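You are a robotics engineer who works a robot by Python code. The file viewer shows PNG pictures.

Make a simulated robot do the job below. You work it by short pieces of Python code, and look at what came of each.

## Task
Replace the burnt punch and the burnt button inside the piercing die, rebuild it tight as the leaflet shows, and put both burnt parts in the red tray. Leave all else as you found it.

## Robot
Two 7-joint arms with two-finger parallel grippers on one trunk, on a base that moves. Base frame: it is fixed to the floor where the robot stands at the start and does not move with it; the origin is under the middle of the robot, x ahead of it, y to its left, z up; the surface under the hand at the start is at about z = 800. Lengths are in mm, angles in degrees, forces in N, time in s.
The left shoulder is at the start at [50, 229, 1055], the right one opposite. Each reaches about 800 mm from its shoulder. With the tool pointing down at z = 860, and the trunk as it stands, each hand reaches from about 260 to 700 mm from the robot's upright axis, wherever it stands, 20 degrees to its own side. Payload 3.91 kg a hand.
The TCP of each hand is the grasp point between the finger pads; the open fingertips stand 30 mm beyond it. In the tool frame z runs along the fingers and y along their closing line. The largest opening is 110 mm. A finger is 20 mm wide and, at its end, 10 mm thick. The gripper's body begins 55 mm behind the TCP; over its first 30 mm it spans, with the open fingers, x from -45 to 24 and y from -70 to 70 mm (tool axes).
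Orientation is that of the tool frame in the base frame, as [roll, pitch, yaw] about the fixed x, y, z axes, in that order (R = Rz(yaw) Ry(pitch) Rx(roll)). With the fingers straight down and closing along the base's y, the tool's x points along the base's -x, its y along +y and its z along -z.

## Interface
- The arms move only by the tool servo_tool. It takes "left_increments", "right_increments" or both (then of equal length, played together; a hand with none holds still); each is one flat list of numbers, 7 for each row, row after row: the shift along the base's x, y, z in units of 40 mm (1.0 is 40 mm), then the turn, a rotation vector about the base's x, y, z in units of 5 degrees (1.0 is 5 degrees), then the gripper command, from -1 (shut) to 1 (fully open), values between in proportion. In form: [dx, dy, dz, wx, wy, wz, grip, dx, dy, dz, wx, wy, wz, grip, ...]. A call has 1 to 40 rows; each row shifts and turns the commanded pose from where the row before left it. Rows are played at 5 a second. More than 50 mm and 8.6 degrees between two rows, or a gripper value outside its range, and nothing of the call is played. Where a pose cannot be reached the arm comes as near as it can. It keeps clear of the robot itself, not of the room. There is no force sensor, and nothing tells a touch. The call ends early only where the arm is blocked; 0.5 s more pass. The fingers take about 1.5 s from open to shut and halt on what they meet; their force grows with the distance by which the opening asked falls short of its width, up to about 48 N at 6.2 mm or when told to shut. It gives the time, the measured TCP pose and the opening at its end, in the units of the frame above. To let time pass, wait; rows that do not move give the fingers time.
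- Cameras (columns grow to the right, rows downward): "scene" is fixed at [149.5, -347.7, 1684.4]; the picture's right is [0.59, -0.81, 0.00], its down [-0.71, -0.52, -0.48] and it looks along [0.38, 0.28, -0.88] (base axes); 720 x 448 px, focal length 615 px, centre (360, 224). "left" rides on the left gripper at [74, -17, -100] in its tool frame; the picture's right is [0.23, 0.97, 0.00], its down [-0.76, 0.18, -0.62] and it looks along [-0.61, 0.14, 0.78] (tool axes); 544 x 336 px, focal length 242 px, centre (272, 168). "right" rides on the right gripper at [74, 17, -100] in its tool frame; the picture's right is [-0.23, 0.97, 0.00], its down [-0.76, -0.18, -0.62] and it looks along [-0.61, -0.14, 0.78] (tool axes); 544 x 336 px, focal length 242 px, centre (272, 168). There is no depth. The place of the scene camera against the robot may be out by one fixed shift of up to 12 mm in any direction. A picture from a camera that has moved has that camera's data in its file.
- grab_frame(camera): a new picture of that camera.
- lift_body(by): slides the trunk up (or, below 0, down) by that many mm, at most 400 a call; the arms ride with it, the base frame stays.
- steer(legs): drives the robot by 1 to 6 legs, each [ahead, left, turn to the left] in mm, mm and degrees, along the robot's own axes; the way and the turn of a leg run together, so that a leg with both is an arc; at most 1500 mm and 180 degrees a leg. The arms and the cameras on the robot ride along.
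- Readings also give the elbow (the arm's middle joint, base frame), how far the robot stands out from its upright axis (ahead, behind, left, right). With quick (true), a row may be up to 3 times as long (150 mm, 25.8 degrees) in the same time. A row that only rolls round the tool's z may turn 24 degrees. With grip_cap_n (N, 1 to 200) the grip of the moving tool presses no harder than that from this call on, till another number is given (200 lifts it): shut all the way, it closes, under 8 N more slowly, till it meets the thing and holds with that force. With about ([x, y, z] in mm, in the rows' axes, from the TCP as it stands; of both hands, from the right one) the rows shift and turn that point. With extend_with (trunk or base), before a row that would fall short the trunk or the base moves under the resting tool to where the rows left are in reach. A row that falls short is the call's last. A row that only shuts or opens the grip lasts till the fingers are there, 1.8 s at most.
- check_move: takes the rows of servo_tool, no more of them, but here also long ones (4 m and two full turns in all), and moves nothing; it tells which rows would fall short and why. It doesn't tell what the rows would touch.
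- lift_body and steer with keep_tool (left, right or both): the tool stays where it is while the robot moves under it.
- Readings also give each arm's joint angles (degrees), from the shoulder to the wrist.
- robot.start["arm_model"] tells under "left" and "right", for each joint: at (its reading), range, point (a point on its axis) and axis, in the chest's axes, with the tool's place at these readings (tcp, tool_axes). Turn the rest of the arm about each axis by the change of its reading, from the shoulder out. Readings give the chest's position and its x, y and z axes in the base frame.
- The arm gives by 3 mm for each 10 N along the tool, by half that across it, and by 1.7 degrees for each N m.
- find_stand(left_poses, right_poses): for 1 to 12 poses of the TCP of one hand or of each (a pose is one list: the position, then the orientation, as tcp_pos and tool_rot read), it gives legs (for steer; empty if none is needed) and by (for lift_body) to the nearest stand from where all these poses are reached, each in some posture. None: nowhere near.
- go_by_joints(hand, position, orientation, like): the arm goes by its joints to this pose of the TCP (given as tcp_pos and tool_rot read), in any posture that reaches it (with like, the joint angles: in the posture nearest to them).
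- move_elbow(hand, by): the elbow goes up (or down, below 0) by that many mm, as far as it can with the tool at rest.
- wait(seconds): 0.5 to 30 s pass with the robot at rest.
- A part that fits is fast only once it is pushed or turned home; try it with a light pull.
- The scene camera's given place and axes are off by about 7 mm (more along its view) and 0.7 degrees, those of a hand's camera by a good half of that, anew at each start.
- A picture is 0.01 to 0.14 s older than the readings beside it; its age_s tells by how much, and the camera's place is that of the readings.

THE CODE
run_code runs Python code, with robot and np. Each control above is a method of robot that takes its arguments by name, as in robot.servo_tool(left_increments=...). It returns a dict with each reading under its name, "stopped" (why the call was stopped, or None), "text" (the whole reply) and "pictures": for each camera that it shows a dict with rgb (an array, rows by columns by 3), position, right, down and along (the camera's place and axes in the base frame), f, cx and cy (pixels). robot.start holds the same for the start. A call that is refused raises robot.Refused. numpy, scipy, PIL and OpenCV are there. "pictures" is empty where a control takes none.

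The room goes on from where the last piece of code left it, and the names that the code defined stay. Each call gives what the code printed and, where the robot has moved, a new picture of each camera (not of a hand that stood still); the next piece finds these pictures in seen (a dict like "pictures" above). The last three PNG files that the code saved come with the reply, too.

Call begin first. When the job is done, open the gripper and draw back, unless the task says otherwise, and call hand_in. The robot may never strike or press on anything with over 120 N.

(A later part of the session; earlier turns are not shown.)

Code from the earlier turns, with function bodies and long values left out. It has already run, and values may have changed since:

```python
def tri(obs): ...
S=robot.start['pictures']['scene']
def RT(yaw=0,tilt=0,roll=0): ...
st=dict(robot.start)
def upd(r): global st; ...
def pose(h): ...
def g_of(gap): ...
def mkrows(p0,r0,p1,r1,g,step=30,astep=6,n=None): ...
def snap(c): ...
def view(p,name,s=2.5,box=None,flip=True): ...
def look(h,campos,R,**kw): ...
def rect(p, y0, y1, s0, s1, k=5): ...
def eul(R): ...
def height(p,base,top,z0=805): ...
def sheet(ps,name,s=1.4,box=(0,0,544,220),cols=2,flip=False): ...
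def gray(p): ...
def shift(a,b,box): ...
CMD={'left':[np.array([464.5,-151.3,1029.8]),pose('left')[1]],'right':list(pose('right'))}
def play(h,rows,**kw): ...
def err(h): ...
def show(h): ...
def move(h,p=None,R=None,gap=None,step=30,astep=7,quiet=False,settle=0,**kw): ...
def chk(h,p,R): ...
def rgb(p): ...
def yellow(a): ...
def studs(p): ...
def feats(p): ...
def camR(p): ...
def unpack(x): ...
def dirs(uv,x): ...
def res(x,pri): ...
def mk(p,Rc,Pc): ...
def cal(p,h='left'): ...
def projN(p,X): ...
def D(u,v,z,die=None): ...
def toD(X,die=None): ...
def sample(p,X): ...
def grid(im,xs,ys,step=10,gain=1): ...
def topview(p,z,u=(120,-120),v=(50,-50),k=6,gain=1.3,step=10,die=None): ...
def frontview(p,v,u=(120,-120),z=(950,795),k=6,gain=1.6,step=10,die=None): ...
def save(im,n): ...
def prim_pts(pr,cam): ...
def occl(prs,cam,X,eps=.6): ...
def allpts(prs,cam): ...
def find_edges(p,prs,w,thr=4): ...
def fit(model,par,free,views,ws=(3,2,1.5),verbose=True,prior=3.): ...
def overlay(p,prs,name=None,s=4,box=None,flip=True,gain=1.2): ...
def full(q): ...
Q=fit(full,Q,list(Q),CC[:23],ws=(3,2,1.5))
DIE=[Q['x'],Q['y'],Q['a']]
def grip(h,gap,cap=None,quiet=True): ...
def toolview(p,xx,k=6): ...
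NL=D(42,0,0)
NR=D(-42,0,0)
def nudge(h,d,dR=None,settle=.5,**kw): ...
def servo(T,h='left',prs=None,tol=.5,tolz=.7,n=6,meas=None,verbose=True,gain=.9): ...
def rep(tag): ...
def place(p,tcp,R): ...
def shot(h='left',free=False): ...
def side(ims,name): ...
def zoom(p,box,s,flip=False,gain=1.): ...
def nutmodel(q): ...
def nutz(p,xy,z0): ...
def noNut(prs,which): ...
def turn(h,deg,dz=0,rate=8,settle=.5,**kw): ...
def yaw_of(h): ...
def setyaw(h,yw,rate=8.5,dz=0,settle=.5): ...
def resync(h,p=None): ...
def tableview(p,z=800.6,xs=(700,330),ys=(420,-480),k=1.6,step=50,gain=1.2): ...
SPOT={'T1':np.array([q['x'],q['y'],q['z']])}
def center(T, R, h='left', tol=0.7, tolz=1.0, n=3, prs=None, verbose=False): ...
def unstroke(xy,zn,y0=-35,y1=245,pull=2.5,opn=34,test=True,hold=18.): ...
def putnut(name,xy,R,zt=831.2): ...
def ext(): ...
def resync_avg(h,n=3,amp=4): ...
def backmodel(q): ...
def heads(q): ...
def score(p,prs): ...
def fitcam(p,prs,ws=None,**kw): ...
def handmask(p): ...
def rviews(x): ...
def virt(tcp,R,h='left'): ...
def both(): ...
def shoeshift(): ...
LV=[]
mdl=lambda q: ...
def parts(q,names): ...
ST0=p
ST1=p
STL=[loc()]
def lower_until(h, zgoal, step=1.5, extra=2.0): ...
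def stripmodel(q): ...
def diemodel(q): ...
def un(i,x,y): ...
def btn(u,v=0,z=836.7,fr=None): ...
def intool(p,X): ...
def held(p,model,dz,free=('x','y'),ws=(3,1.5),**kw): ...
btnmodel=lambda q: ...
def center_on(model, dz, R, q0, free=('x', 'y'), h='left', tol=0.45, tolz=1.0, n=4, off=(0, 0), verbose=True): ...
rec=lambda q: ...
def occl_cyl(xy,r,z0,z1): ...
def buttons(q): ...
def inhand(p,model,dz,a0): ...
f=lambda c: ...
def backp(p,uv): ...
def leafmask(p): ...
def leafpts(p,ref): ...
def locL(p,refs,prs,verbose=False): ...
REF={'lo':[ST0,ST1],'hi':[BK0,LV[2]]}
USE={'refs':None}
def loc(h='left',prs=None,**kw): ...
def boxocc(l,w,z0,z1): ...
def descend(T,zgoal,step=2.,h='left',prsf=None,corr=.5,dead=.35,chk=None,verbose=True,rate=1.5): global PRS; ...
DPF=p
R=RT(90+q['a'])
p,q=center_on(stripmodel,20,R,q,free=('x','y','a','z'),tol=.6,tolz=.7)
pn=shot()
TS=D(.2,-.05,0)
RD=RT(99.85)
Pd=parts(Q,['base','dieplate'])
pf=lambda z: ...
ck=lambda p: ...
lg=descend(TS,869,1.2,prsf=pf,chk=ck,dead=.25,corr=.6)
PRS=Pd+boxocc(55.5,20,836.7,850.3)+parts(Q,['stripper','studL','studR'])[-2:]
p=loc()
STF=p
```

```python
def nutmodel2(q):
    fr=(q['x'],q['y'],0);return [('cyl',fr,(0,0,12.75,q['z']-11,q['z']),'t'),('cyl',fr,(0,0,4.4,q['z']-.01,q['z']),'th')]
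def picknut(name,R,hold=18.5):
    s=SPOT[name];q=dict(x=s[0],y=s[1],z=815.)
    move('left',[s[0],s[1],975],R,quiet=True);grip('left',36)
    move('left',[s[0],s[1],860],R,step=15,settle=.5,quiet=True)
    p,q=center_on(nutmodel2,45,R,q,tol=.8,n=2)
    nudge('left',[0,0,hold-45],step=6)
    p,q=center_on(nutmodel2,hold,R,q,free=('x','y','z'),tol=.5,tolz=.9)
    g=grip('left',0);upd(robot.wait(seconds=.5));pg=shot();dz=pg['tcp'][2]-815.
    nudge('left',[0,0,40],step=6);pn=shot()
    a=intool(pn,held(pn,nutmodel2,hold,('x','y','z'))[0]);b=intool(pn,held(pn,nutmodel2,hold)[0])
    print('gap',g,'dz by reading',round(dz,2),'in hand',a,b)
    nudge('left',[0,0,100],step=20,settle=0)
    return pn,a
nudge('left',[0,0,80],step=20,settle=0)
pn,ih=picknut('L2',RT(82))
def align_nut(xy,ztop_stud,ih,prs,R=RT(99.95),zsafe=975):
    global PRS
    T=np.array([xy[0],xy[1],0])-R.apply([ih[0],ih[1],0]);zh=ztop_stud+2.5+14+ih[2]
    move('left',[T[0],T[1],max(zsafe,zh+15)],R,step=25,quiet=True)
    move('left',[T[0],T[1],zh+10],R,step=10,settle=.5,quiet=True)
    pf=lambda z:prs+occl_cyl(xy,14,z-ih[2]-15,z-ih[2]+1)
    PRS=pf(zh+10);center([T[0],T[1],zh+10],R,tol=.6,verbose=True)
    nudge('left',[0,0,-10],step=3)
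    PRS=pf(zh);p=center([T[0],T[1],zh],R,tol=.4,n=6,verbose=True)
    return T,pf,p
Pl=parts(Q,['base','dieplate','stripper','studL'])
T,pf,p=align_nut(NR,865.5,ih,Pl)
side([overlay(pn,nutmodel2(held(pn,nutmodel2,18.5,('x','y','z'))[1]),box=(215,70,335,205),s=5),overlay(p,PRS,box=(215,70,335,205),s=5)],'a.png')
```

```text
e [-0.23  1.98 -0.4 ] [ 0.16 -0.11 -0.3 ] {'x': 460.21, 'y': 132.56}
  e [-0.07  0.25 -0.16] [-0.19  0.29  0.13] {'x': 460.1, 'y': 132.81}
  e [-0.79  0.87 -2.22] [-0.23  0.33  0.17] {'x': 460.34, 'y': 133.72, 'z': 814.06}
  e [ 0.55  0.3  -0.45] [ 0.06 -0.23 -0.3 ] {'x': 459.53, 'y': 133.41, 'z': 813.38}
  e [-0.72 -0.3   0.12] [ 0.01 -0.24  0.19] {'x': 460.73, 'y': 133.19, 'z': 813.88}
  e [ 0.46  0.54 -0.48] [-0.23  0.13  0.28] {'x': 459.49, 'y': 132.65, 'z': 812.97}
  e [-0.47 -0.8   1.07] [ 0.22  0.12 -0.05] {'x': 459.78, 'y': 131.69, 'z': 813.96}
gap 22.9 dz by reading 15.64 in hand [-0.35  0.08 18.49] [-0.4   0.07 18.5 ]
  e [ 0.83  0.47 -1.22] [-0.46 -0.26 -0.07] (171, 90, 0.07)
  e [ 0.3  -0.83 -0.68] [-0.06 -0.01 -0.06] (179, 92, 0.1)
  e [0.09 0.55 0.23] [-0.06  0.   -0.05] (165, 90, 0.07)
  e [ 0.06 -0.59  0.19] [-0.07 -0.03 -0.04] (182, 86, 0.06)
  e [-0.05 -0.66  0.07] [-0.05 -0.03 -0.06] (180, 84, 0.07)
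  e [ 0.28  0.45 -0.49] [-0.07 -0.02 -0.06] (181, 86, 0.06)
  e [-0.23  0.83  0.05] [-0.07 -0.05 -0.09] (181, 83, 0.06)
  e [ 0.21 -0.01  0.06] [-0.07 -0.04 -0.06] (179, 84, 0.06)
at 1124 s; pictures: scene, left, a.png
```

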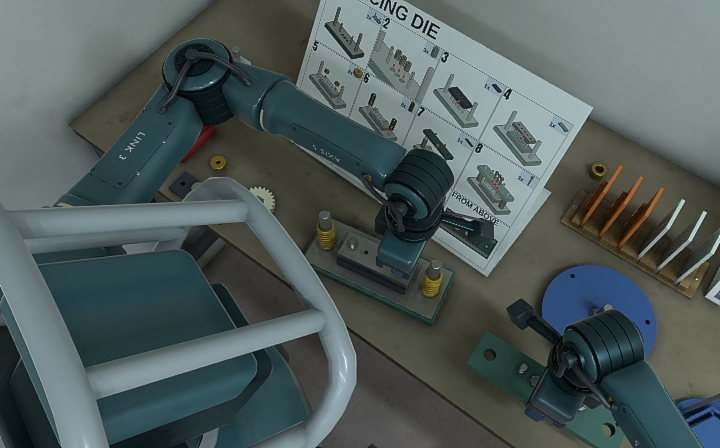

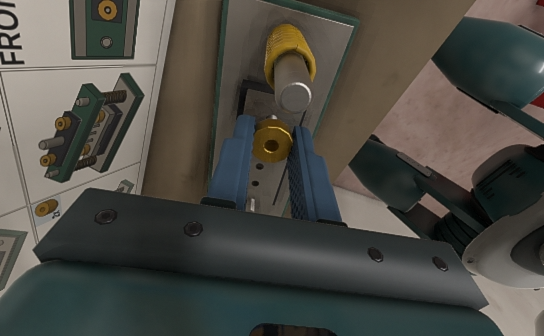

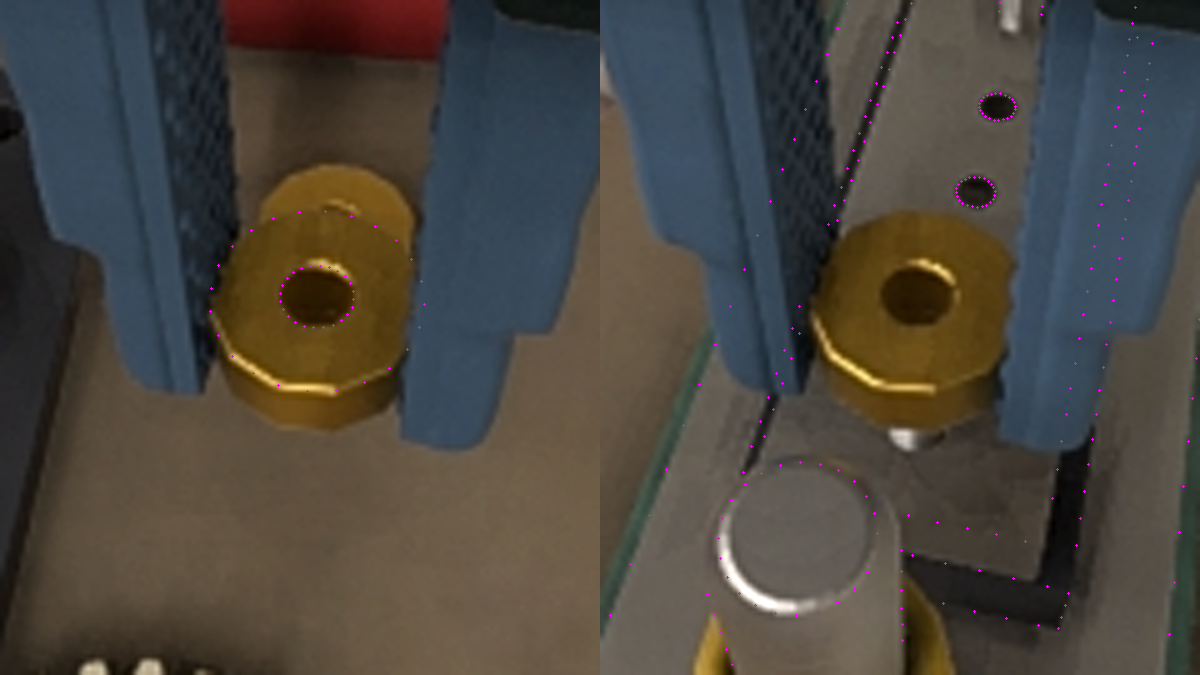

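```python
T=D(-42+.1,0.05,0)
ck=lambda p:intool(p,held(p,nutmodel2,17.7)[0])
lg=descend(T,885,1.8,prsf=pf,chk=ck)
side([zoom(p,(215,70,335,205),4,True,1.4) for p in (lg[0],lg[len(lg)//2],lg[-1])],'a.png')
```

```text
[ -0.14   0.2  897.98] (179, 90, 0.06) [ 0.14 -0.01 17.7 ]
   [ -0.6   -0.34 895.95] (180, 89, 0.06) [ 0.14 -0.03 17.7 ]
   [ -0.24   0.19 894.27] (179, 86, 0.06) [ 0.14 -0.01 17.7 ]
   [ -0.14  -0.05 892.83] (178, 91, 0.06) [ 0.15 -0.02 17.7 ]
   [ -0.47   0.45 891.47] (175, 84, 0.06) [ 0.15 -0.02 17.7 ]
   [ -0.19  -0.55 889.1 ] (171, 82, 0.07) [ 0.18  0.   17.7 ]
   [  0.11   0.01 888.05] (171, 83, 0.06) [ 0.17 -0.01 17.7 ]
   [  0.05  -0.16 886.23] (171, 84, 0.07) [ 0.2 -0.  17.7]
   [  0.04  -0.19 886.25] (169, 84, 0.06) [ 0.2  -0.03 17.7 ]
   [  0.04  -0.2  886.23] (169, 84, 0.07) [ 0.17 -0.02 17.7 ]
  no longer sinking
at 1135 s; pictures: scene, left, a.png
```

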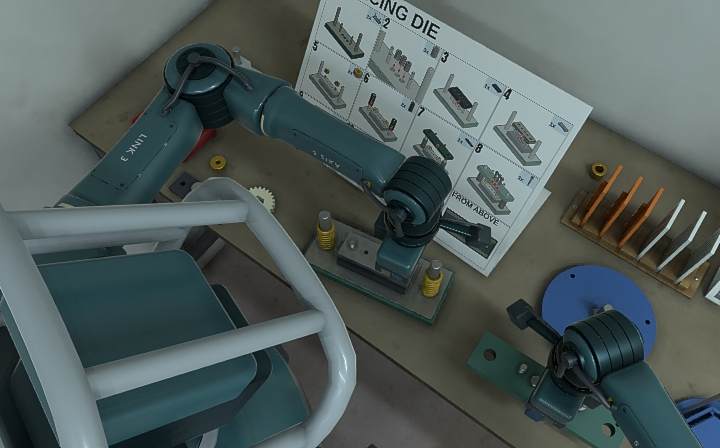

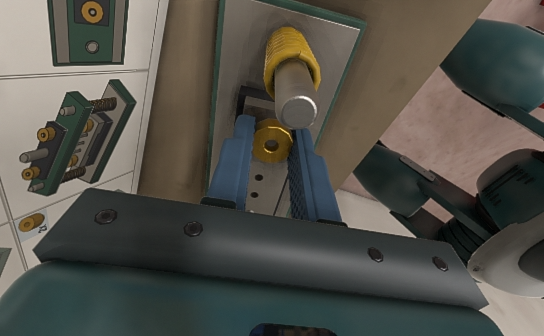

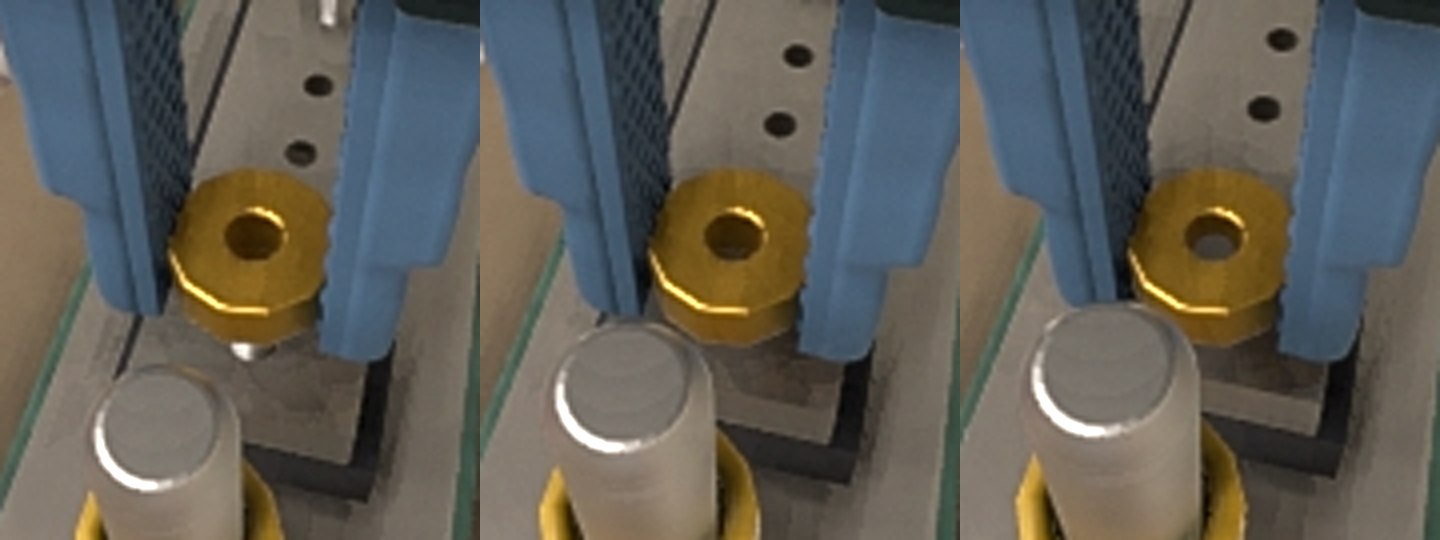

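```python
USE['refs']=None
PRS=Pl
def instroke(xy,zn,y1=245,y0=-35,opn=31.5,hold=18.3,push=1.,first=False,rate=8):
    if not first:
        setyaw('left',y1)
        p=center([xy[0],xy[1],zn+hold],RT(y1),tol=.8,n=2);g=grip('left',0)
        if push: nudge('left',[0,0,-push],settle=0)
    a=yaw_of('left')
    setyaw('left',y0,rate,dz=-1.25*(a-y0)/360)
    pe=loc();lag=err('left')[1][2]
    grip('left',opn);upd(robot.wait(seconds=.5))
    p=loc();z=nutz(p,xy,zn-.8)
    print('end tcp',pe['tcp']-xy,'yaw lag',round(lag,2),'nut top',round(z,2),p['nfit'])
    resync('left',p)
    return z,pe,p
zn,pe,p=instroke(NR,868.5,first=True)
for k in range(3):
    zn,pe,p=instroke(NR,zn)
side([zoom(v,(215,70,335,205),5,True,1.4) for v in (pe,p)],'a.png')
```

```text
end tcp [  0.41  -0.14 885.45] yaw lag 0.2 nut top 868.23 (246, 0.22)
end tcp [ -0.01   0.21 884.03] yaw lag -0.3 nut top 867.12 (248, 0.21)
end tcp [  0.27  -0.05 883.91] yaw lag -0.1 nut top 866.24 (246, 0.2)
end tcp [ -0.78   0.57 882.21] yaw lag -0.4 nut top 865.36 (244, 0.2)
at 1197 s; pictures: scene, left, a.png
```

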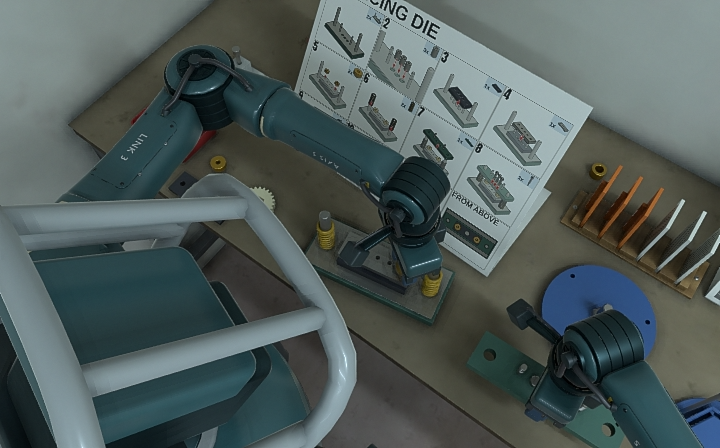

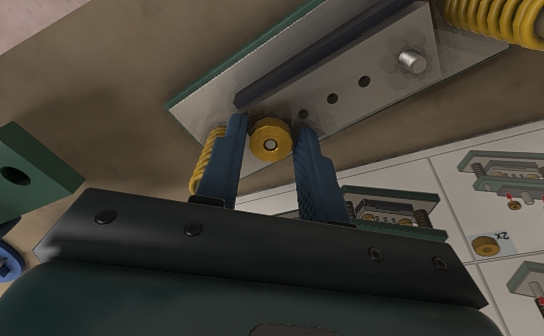

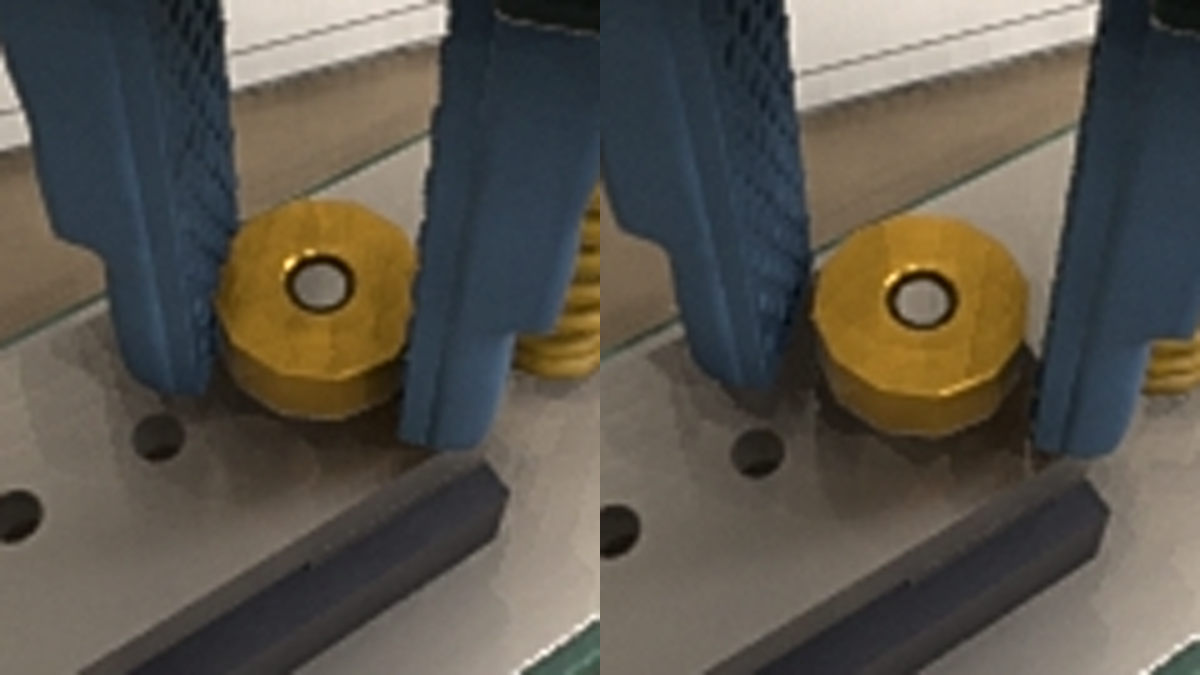

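```python
zn,pe,p=instroke(NR,zn,push=0)
def nutimg(p,xy,z,k=8):
    s=np.linspace(15,-15,30*k+1);X=np.stack(np.broadcast_arrays(xy[0]+s[:,None],xy[1]+s[None,:],z),-1);return sample(p,X)
def tighten(xy,zn,y1=245,y0=-35,hold=18.6,step=20,lagstop=1.0,pre=0):
    setyaw('left',y1)
    p=center([xy[0],xy[1],zn+hold],RT(y1),tol=.6,n=3);g=grip('left',0);upd(robot.wait(seconds=.5))
    if pre: turn('left',-pre,-pre/360*1.25,8)
    ims=[];a0=err('left')[1][2]
    while yaw_of('left')-step>=y0-1:
        turn('left',-step,-step/360*1.25,4,settle=0);e=err('left');p=shot();ims.append(p)
        print(round(yaw_of('left')),'lag',round(e[1][2],2),e[0],'gap',st['left_finger_gap'],st['left_joint angles'][6])
        if e[1][2]-a0>lagstop: break
    return ims
ims=tighten(NR,zn,pre=80)
side([zoom(v,(240,110,305,175),4,True,1.4) for v in ims[-6:]],'a.png')
```

```text
end tcp [  0.22  -0.04 882.12] yaw lag -0.1 nut top 864.63 (243, 0.21)
145 lag 0.34 [ 1.05 -1.34 -1.18] gap 22.9 53.0
125 lag 0.44 [ 0.55 -0.94 -1.91] gap 22.9 33.4
105 lag 0.44 [ 0.15 -1.14 -1.94] gap 22.9 13.4
85 lag 0.14 [ 0.65 -3.24 -0.97] gap 22.9 -6.6
65 lag 0.34 [ 0.15 -3.14 -1.  ] gap 22.9 -26.2
45 lag 0.44 [-0.55  0.06 -0.53] gap 22.9 -46.0
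25 lag 0.34 [-0.75  0.36 -0.56] gap 22.9 -66.0
5 lag 0.34 [-1.05 -0.24 -1.09] gap 22.9 -86.0
-15 lag 0.74 [-1.05  0.26 -1.12] gap 22.9 -105.5
-35 lag 0.64 [-1.35  0.36 -0.35] gap 22.9 -125.9
at 1241 s; pictures: scene, left, a.png
```

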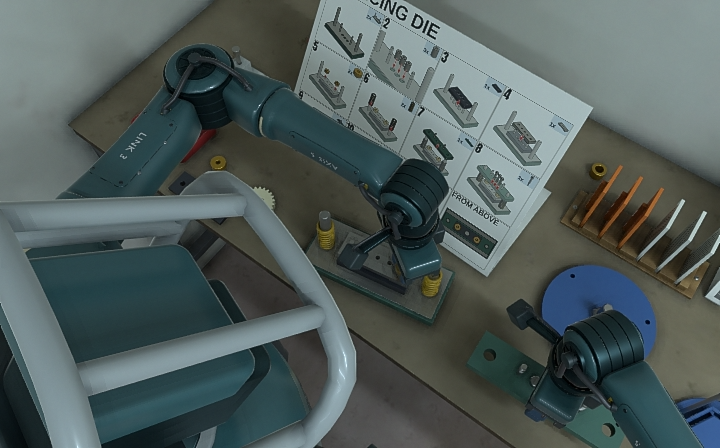

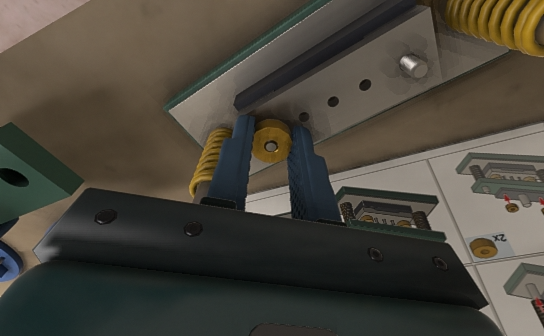

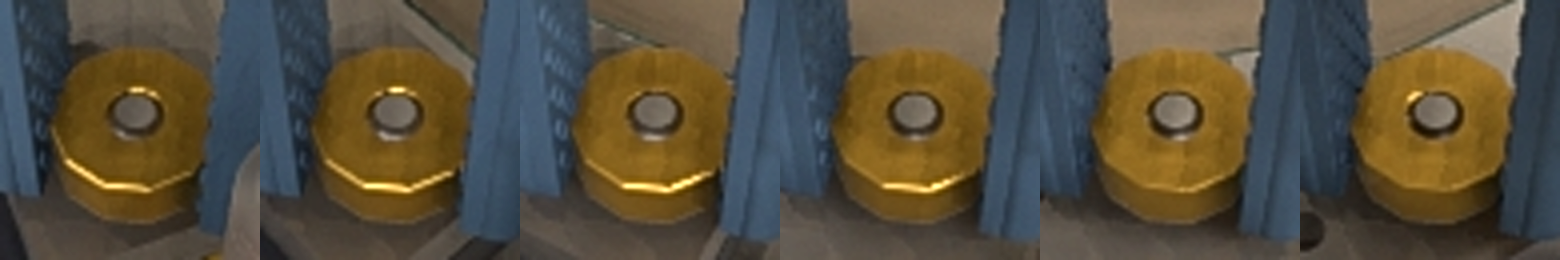

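```python
grip('left',31.5);upd(robot.wait(seconds=.5));p=loc();zn=nutz(p,NR,864);print(zn);resync('left',p)
S0=snap('scene')
ims=tighten(NR,863.8,y1=100,y0=20,step=10,lagstop=1.2)
print('base shift',shift(S0,snap('scene'),(305,255,360,300)))
side([zoom(v,(240,110,305,175),3.1,True,1.4) for v in ims[-8:]],'a.png')
```

```text
863.6948187145
90 lag 0.27 [0.05 0.43 0.16] gap 23.0 -1.5
80 lag 0.46 [0.05 0.43 0.19] gap 23.0 -11.4
70 lag 0.76 [-0.05  0.43  0.13] gap 23.0 -21.1
60 lag 0.57 [-0.15  0.43  0.16] gap 23.0 -31.2
50 lag 0.77 [-0.25  0.43  0.2 ] gap 23.0 -41.1
40 lag 0.96 [-0.15  0.53  0.23] gap 23.1 -51.1
base shift [0.32 0.08]
at 1256 s; pictures: scene, left, a.png
```

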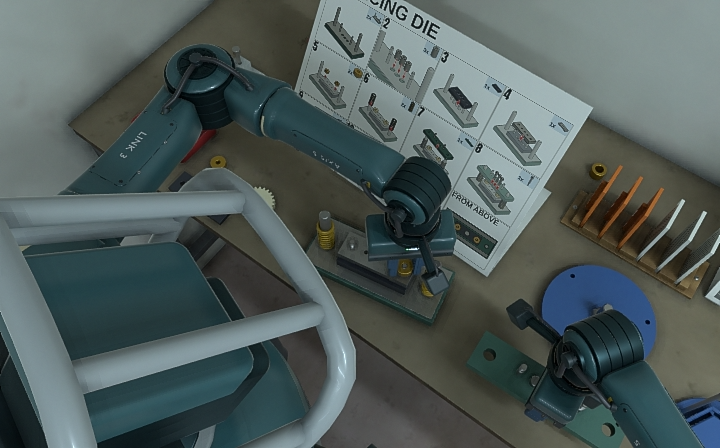

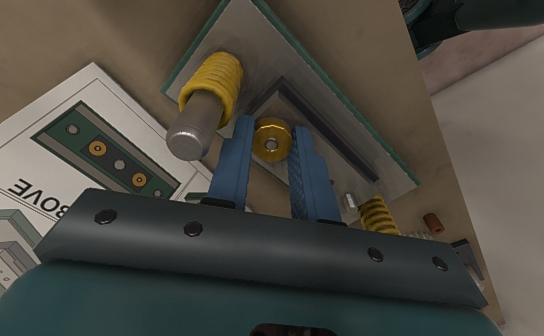

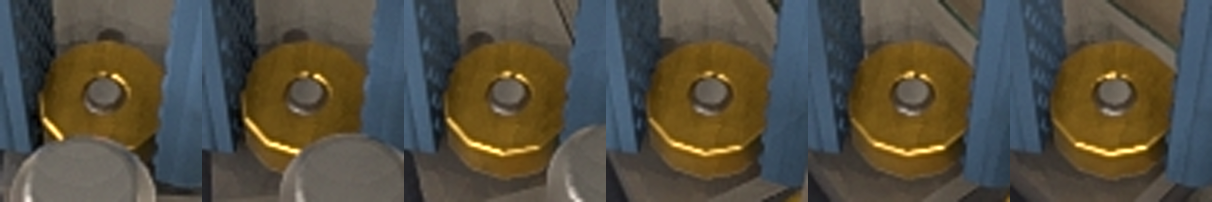

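```python
def diecheck():
    s=snap('scene');return shift(S,s,(415,285,450,330)),shift(S,s,(302,240,322,270))
print(diecheck())
ims=[shot()]
for i in range(6):
    turn('left',-10,0,4,settle=.5);e=err('left');ims.append(shot())
    print(round(yaw_of('left')),'lag',round(e[1][2],2),e[0],'gap',st['left_finger_gap'],st['left_joint angles'][6],diecheck()[0])
    if e[1][2]>2.2 or st['left_finger_gap']>23.6: break
side([zoom(v,(245,115,300,172),4,True,1.4) for v in ims],'a.png')
```

```text
Traceback (most recent call last):
  File "code94", line 4, in <module>
    print(diecheck())
          ~~~~~~~~^^
  File "code94", line 3, in diecheck
    s=snap('scene');return shift(S,s,(415,285,450,330)),shift(S,s,(302,240,322,270))
                                                        ~~~~~^^^^^^^^^^^^^^^^^^^^^^^
  File "code15", line 6, in shift
    cc,W=cv2.findTransformECC(gray(a)[y0:y1,x0:x1],gray(b)[y0:y1,x0:x1],W,cv2.MOTION_TRANSLATION,(3,100,1e-5),None,3)
         ~~~~~~~~~~~~~~~~~~~~^^^^^^^^^^^^^^^^^^^^^^^^^^^^^^^^^^^^^^^^^^^^^^^^^^^^^^^^^^^^^^^^^^^^^^^^^^^^^^^^^^^^^^^^
cv2.error: OpenCV(4.12.0) /io/opencv/modules/video/src/ecc.cpp:589: error: (-7:Iterations do not converge) The algorithm stopped before its convergence. The correlation is going to be minimized. Images may be uncorrelated or non-overlapped in function 'findTransformECC'
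at 1256 s; pictures: none, as the robot has not moved
```

```python
def diecheck():
    s=snap('scene');return shift(S,s,(395,300,445,330))
print(diecheck())
ims=[shot()]
for i in range(6):
    turn('left',-10,0,4,settle=.5);e=err('left');ims.append(shot())
    print(round(yaw_of('left')),'lag',round(e[1][2],2),e[0],'gap',st['left_finger_gap'],st['left_joint angles'][6],diecheck())
    if e[1][2]>2.2 or st['left_finger_gap']>23.6: break
side([zoom(v,(245,115,300,172),4,True,1.4) for v in ims],'a.png')
```

```text
[-0.36  0.5 ]
30 lag 0.26 [-0.05  0.63  0.23] gap 23.1 -61.8 [-0.3   0.51]
20 lag 0.56 [0.05 0.63 0.23] gap 23.2 -71.5 [-0.37  0.56]
10 lag 0.36 [0.15 0.63 0.23] gap 23.3 -81.7 [-0.36  0.61]
0 lag 0.56 [0.35 0.53 0.23] gap 24.2 -91.6 [-0.34  0.53]
at 1262 s; pictures: scene, left, a.png
```

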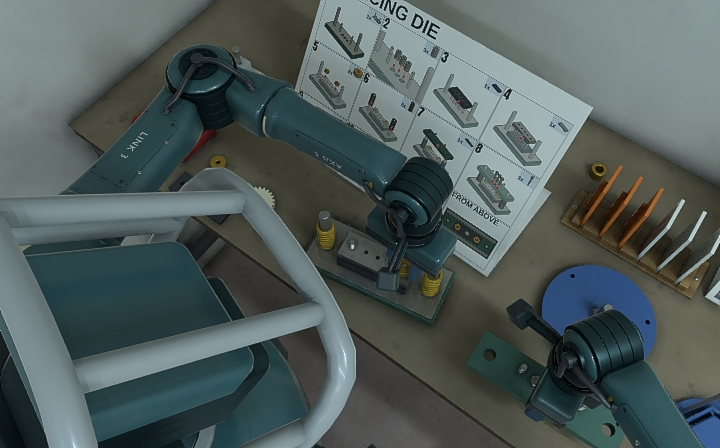

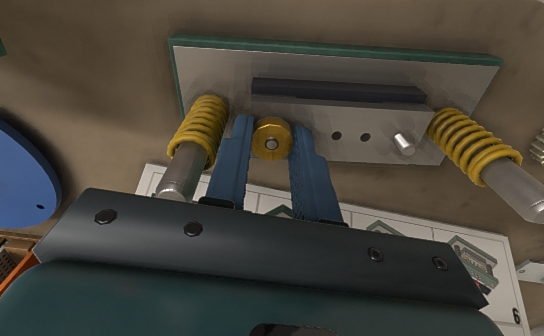

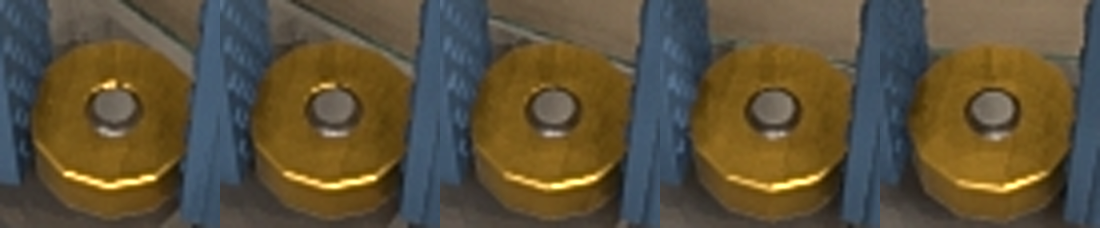

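```python
def nutangle(p,xy,z):
    q=fit(nutmodel2,dict(x=xy[0],y=xy[1],z=z),['x','y'],[p],ws=(2,1.5),verbose=False)
    im=nutimg(p,(q['x'],q['y']),z,9);g=im.astype(float);g=g*(150/np.median(g[60:210,60:210,0]))
    return np.clip((g-150*np.array([1,.68,.15]))*2+150*np.array([1,.68,.15]),0,255).astype(np.uint8)
vs=[fitcam(v,PRS) for v in ims[-3:]]
for i in range(3):
    turn('left',-11,0,4,settle=.5);e=err('left');vs.append(loc())
    print(round(yaw_of('left')),'lag',round(e[1][2],2),'gap',st['left_finger_gap'],st['left_joint angles'][6],diecheck())
grip('left',31.5);upd(robot.wait(seconds=.5));vs.append(loc());resync('left',vs[-1]);print(nutz(vs[-1],NR,863.8))
top=[nutangle(v,NR,863.8) for v in vs]+[nutangle(LV[1],NR,863.8)]
save(np.vstack([np.hstack(top[:4]),np.hstack(top[4:])]),'a.png')
```

```text
-11 lag 0.36 gap 24.7 -102.6 [-0.37  0.53]
-22 lag 0.26 gap 24.3 -113.7 [-0.42  0.51]
-33 lag 0.36 gap 23.1 -124.6 [-0.38  0.5 ]
863.8438759018517
at 1267 s; pictures: scene, left, a.png
```

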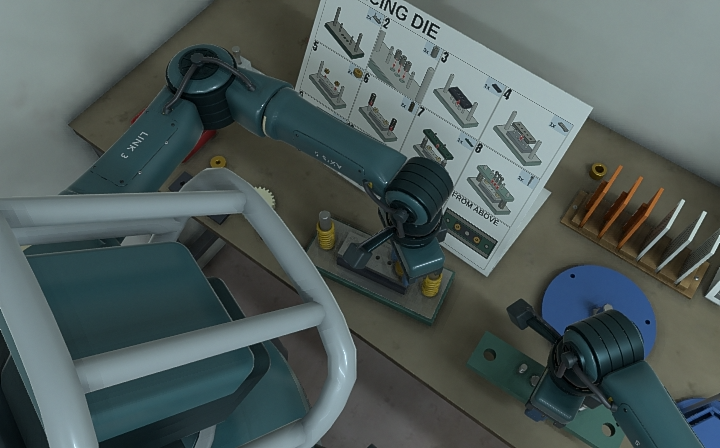

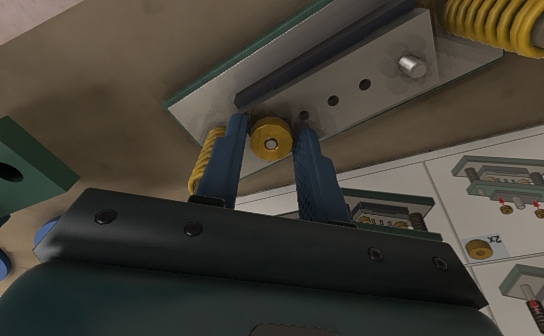

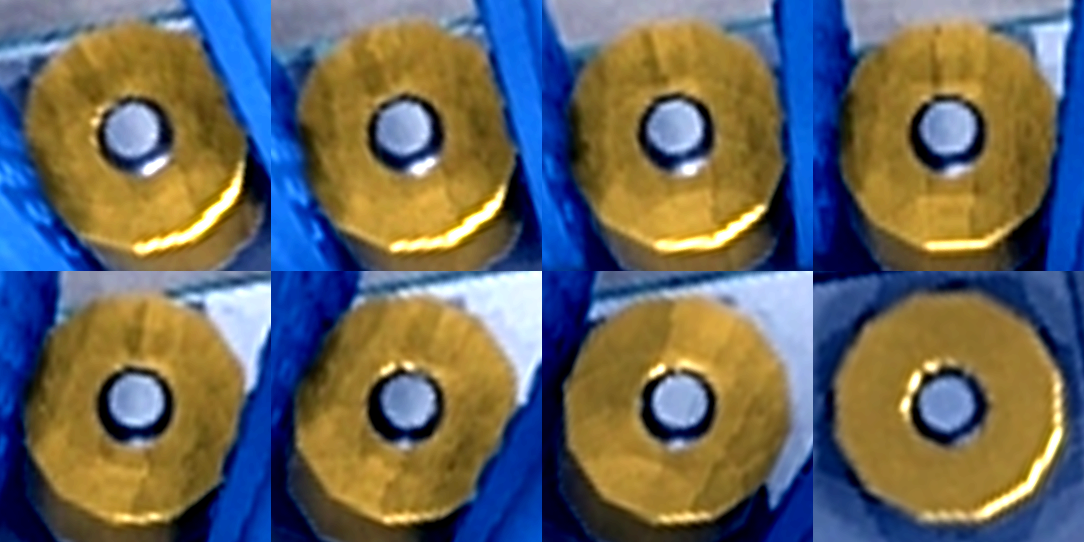

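```python
nudge('left',[0,0,92],step=12,settle=0);setyaw('left',85,settle=0)
pn,ih=picknut('L1',RT(82),hold=19)
def inhand_nut(pn,ih):
    dz=ih[2]-.8;v=intool(pn,held(pn,nutmodel2,dz)[0]);return v
ih=inhand_nut(pn,ih);print(ih)
USE['refs']=REF['lo']
Pr=parts(Q,['base','dieplate','stripper','lnutR'])
T,pf,p=align_nut(NL,865.5,ih,Pr)
ck=lambda p:intool(p,held(p,nutmodel2,ih[2])[0])
lg=descend(T,867.3+ih[2],1.8,prsf=pf,chk=ck)
side([zoom(p,(215,70,335,205),4,True,1.4) for p in (lg[0],lg[len(lg)//2],lg[-1])],'a.png')
```

```text
e [0.42 1.1  2.18] [-0.39 -0.12 -0.28] {'x': 459.56, 'y': 171.41}
  e [0.73 0.15 0.49] [-0.1   0.16  0.15] {'x': 459.41, 'y': 171.64}
  e [ 0.55  0.3  -1.39] [-0.08  0.09  0.17] {'x': 459.48, 'y': 172.52, 'z': 814.21}
  e [ 0.27  0.23 -0.21] [-0.08  0.11  0.18] {'x': 459.67, 'y': 171.49, 'z': 813.89}
gap 23.0 dz by reading 18.02 in hand [-0.29  0.   19.65] [ 0.1 -0.1 19. ]
[ 0.19 -0.12 18.85]
  e [ 0.25 -0.73 -1.68] [-0.11  0.   -0.05] (180, 76, 0.13)
  e [ 0.38 -1.13 -0.25] [-0.11  0.02 -0.06] (175, 70, 0.13)
  e [-0.17  0.5   0.6 ] [-0.1   0.02 -0.06] (175, 76, 0.12)
  e [0.06 0.25 0.97] [-0.12  0.01 -0.06] (170, 74, 0.13)
   [ -0.2    0.26 898.62] (170, 74, 0.12) [ 0.26 -0.05 18.85]
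   [ -0.2    0.24 896.33] (169, 79, 0.12) [ 0.25 -0.05 18.85]
   [ -0.57   0.27 895.04] (171, 79, 0.12) [ 0.25 -0.06 18.85]
   [ -0.09   0.2  893.56] (167, 81, 0.14) [ 0.23 -0.05 18.85]
   [  0.31   0.13 892.12] (167, 77, 0.14) [ 0.23 -0.06 18.85]
   [  0.35   0.13 889.92] (164, 82, 0.13) [ 0.27 -0.07 18.85]
   [ -0.14  -0.42 887.66] (167, 79, 0.12) [ 0.39 -0.09 18.85]
   [ -0.12  -0.43 887.65] (167, 78, 0.12) [ 0.38 -0.11 18.85]
   [ -0.11  -0.41 887.64] (167, 81, 0.12) [ 0.38 -0.09 18.85]
  no longer sinking
at 1307 s; pictures: scene, left, a.png
```

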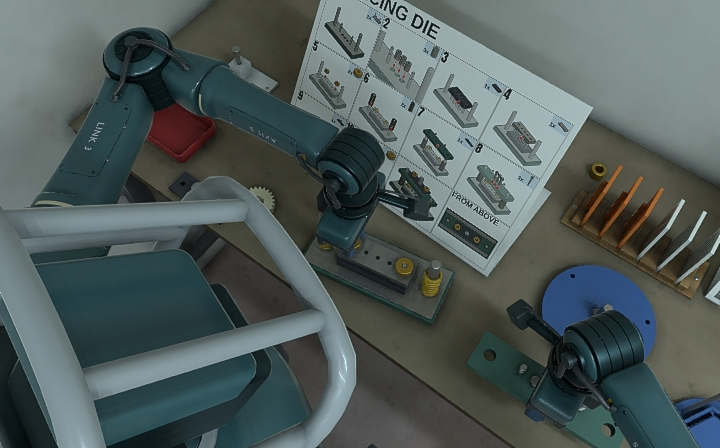

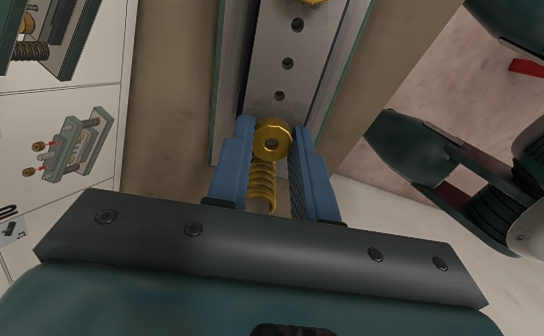

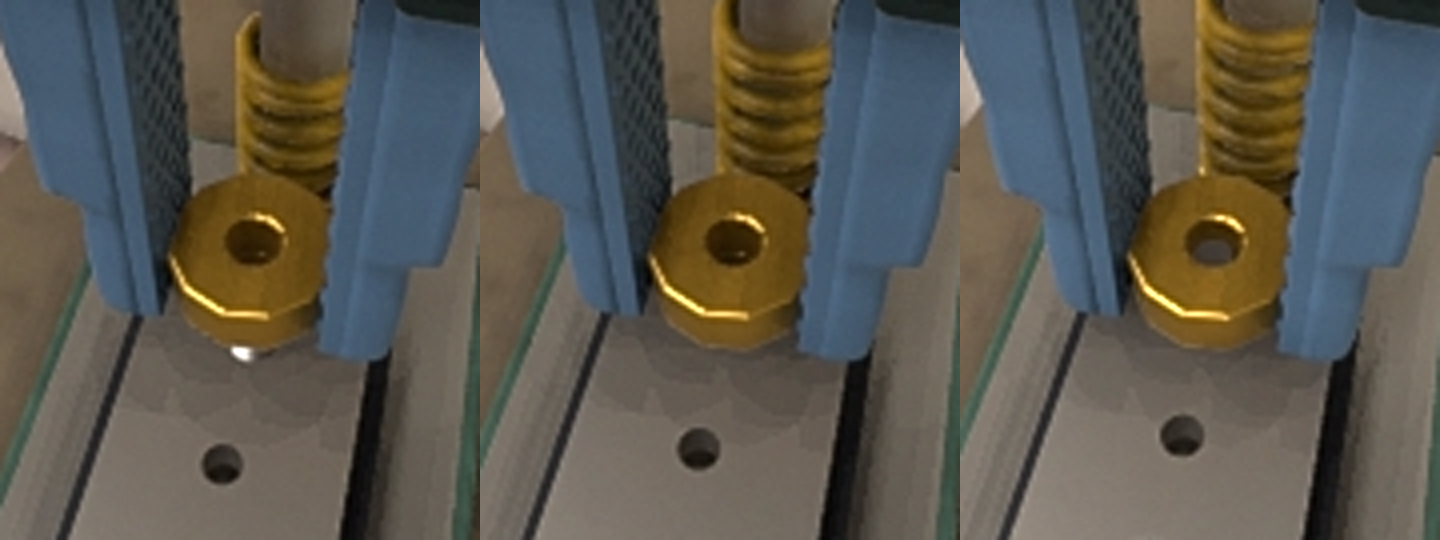

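```python
USE['refs']=None;PRS=Pr
zn,pe,p=instroke(NL,868.7,first=True)
for k in range(4):
    zn,pe,p=instroke(NL,zn,push=1 if k<2 else 0,hold=18.8)
print(shoeshift())
```

```text
end tcp [  0.03  -0.04 887.48] yaw lag 0.0 nut top 868.04 (250, 0.24)
end tcp [  0.81  -0.36 884.87] yaw lag 0.1 nut top 867.24 (247, 0.25)
end tcp [  0.76  -0.43 885.14] yaw lag -0.2 nut top 866.26 (244, 0.24)
end tcp [ -0.13   0.06 884.59] yaw lag -0.1 nut top 865.56 (246, 0.24)
end tcp [  0.33  -0.27 884.29] yaw lag 0.1 nut top 864.55 (261, 0.23)
(array([-0.12, -0.27], dtype=float32), 53.9)
at 1386 s; pictures: scene, left
```

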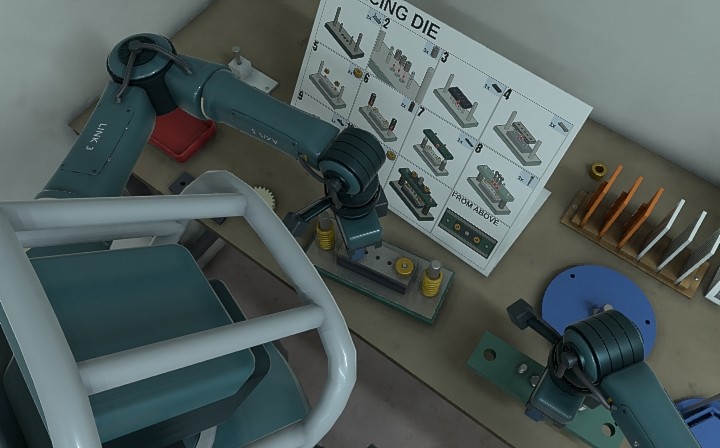

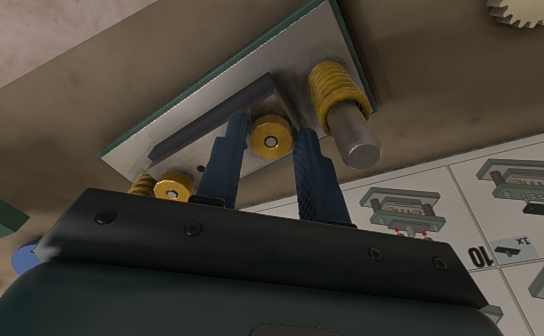

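```python
def finish(xy,zn,opn=31.5,hold=18.7,pre=0,maxstrokes=3):
    for k in range(maxstrokes):
        setyaw('left',245)
        center([xy[0],xy[1],zn+hold],RT(245),tol=.6,n=3);g=grip('left',0);upd(robot.wait(seconds=.5))
        if pre and k==0: turn('left',-pre,-pre/360*1.25,8)
        gs=[];slip=0;state='hi' if st['left_finger_gap']>23.7 else 'lo';lags=[]
        while yaw_of('left')-10>=-36:
            turn('left',-10,-10/360*1.25*(slip==0),4,settle=0);g=st['left_finger_gap'];gs.append(g);lags.append(round(float(err('left')[1][2]),1))
            if state=='lo' and g>24.3: state='hi';slip+=1
            elif state=='hi' and g<23.7:
                state='lo'
                if slip>=2: break
        print('gaps',gs,'\n lags',lags,'slips',slip)
        grip('left',opn);upd(robot.wait(seconds=.5));p=loc();resync('left',p);zn=nutz(p,xy,zn-.4);print('nut top',round(zn,2),'yaw',round(yaw_of('left')),diecheck())
        if slip>=2: return zn,p
    return None,p
z,p=finish(NL,864.4,pre=120)
side([nutangle(p,NL,863.8),nutangle(LV[2],NL,863.8),nutangle(LV[0],NL,863.8)],'a.png')
```

```text
gaps [22.9, 22.9, 22.9, 22.9, 22.9, 22.9, 22.9, 22.9, 22.9, 22.9, 22.9, 22.9, 22.9, 22.9, 22.9, 22.9] 
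 lags [-0.1, -0.3, 0.4, 0.0, 0.4, -0.1, 0.0, -0.1, 0.4, 0.0, 0.4, 0.3, 0.5, 0.3, 0.4, 0.8] slips 0
nut top 863.74 yaw -35 [-0.61  0.57]
gaps [22.8, 22.8, 22.8, 22.8, 22.8, 22.8, 23.1, 23.1, 23.1, 23.2, 23.3, 24.6, 24.7, 24.0, 23.2, 23.5, 24.5, 24.8, 24.0, 23.1] 
 lags [0.4, 0.4, 0.4, 0.7, 0.5, 0.8, 0.7, 1.0, 0.8, 1.2, 1.2, 0.7, 0.6, 0.2, 0.2, 1.5, 1.0, 0.6, 0.1, 0.8] slips 2
nut top 863.0 yaw 45 [-0.74  0.6 ]
at 1445 s; pictures: scene, left, a.png
```

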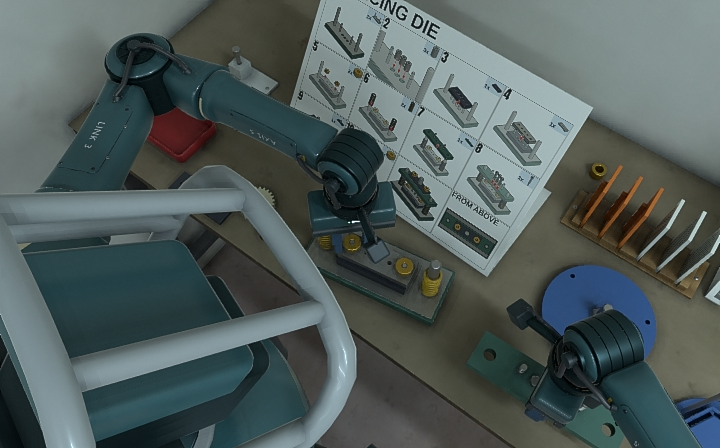

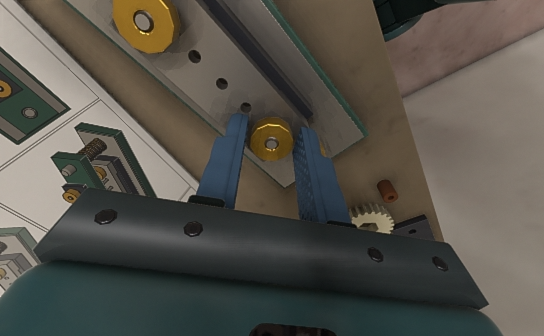

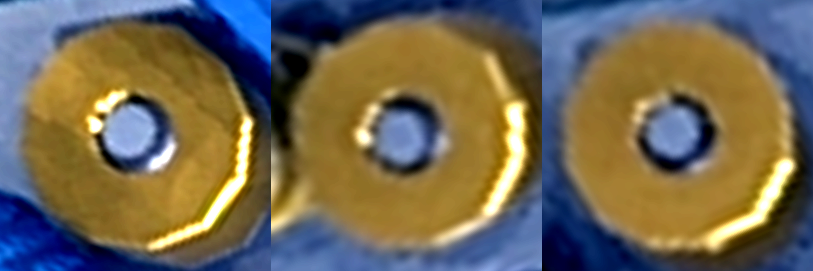

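```python
nudge('left',[0,0,75],step=12,settle=0)
vs=[]
for pp in (D(-42,0,955),D(0,0,955),D(0,0,900),D(42,0,955)):
    if pp[0]!=D(0,0,0)[0] and CMD['left'][0][2]<940: nudge('left',[0,0,55],settle=0)
    move('left',pp,RT(100),step=15,settle=.5,quiet=True);vs.append(locL(shot(),REF['lo']+[LV[2]],[('cyl',tuple(DIE),(0,0,1,0,1),'t')]));print(vs[-1]['nfit'],vs[-1]['tcp']-pp)
mdl=lambda q:parts(q,['base','dieplate','lnutL','lnutR'])+boxocc(55.5,20,836.7,850.3)
q=fit(mdl,Q,['x','y','a','zn2'],vs,ws=(2,1.5))
qs=fit(stripmodel,dict(x=DIE[0],y=DIE[1],a=9.95,z=850.3),['x','y','a','z'],vs[1:3],ws=(2,1.5));print(toD(np.array([qs['x'],qs['y'],qs['z']]),(q['x'],q['y'],q['a'])))
side([overlay(v,mdl(q),s=3.5,box=(190,0,370,215)) for v in vs[:2]],'a.png')
```

```text
(20, 139, 0.14) [-2.26  1.85 -0.45]
(0, 170, 0.12) [-2.13  0.82 -0.1 ]
(0, 195, 0.18) [-1.15  0.1   0.28]
(0, 110, 0.14) [-2.26  1.18 -0.07]
{'x': 463.57, 'y': -149.9, 'a': 10.0, 'zn2': 863.21} n 665 med 0.19
{'x': 463.8, 'y': -149.68, 'a': 9.63, 'z': 849.96} n 289 med 0.12
[  0.18   0.27 849.96]
at 1455 s; pictures: scene, left, a.png
```

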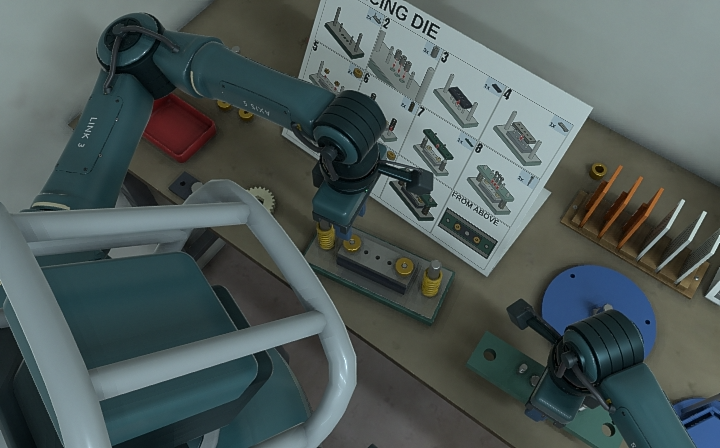

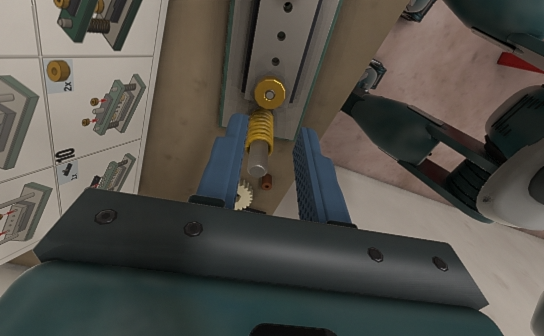

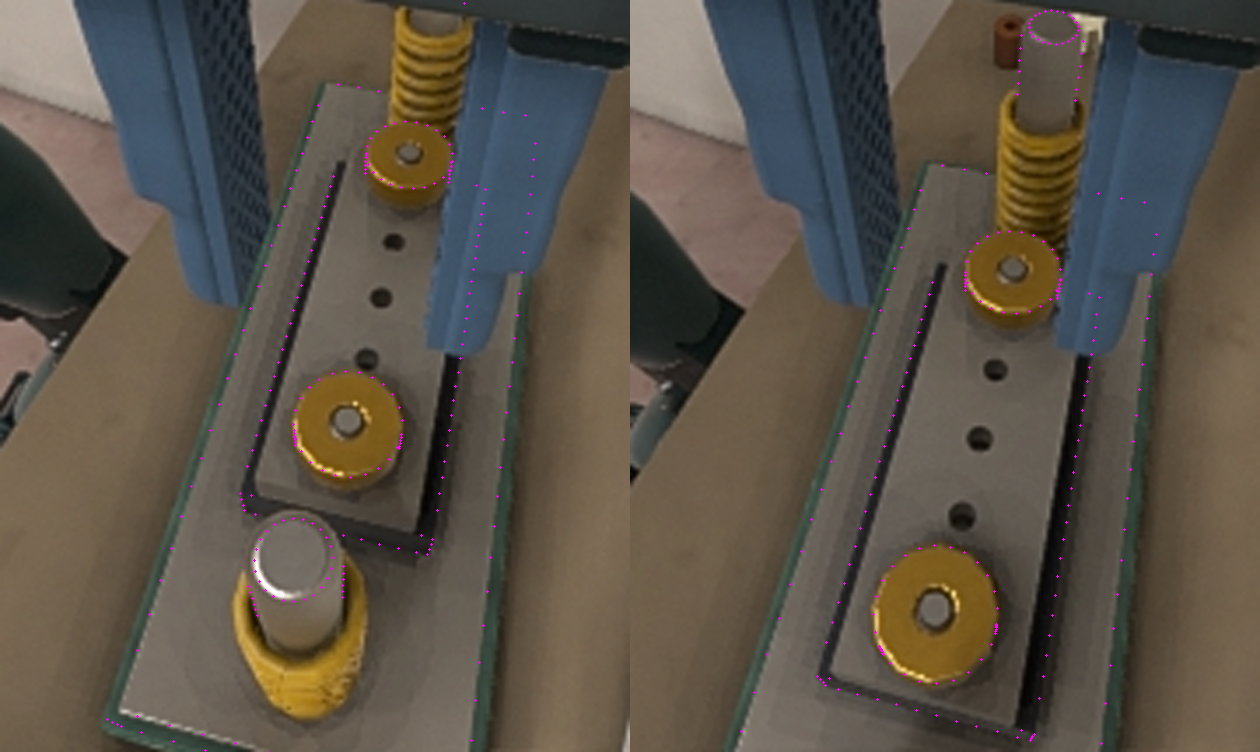

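```python
CMD['left'][0]=CMD['left'][0]+np.array([-2,.8,0])
PRS=parts(Q,['base','dieplate','stripper','lnutL'])
move('left',[NR[0],NR[1],955],RT(100),quiet=True)
move('left',[NR[0],NR[1],905],RT(100),step=10,settle=.5,quiet=True)
center([NR[0],NR[1],905],RT(100))
nudge('left',[0,0,-22],step=8);center([NR[0],NR[1],882.6],RT(100))
z,p=finish(NR,863.8,maxstrokes=1)
```

```text
gaps [23.1, 23.4, 24.2, 24.6, 24.2, 23.5, 23.8, 24.5, 24.8, 24.3, 23.1] 
 lags [0.8, 1.3, 0.8, 0.6, -0.1, 0.4, 1.2, 1.1, 0.7, 0.1, 0.4] slips 2
nut top 863.58 yaw 135 [-0.21  0.34]
at 1482 s; pictures: scene, left
```

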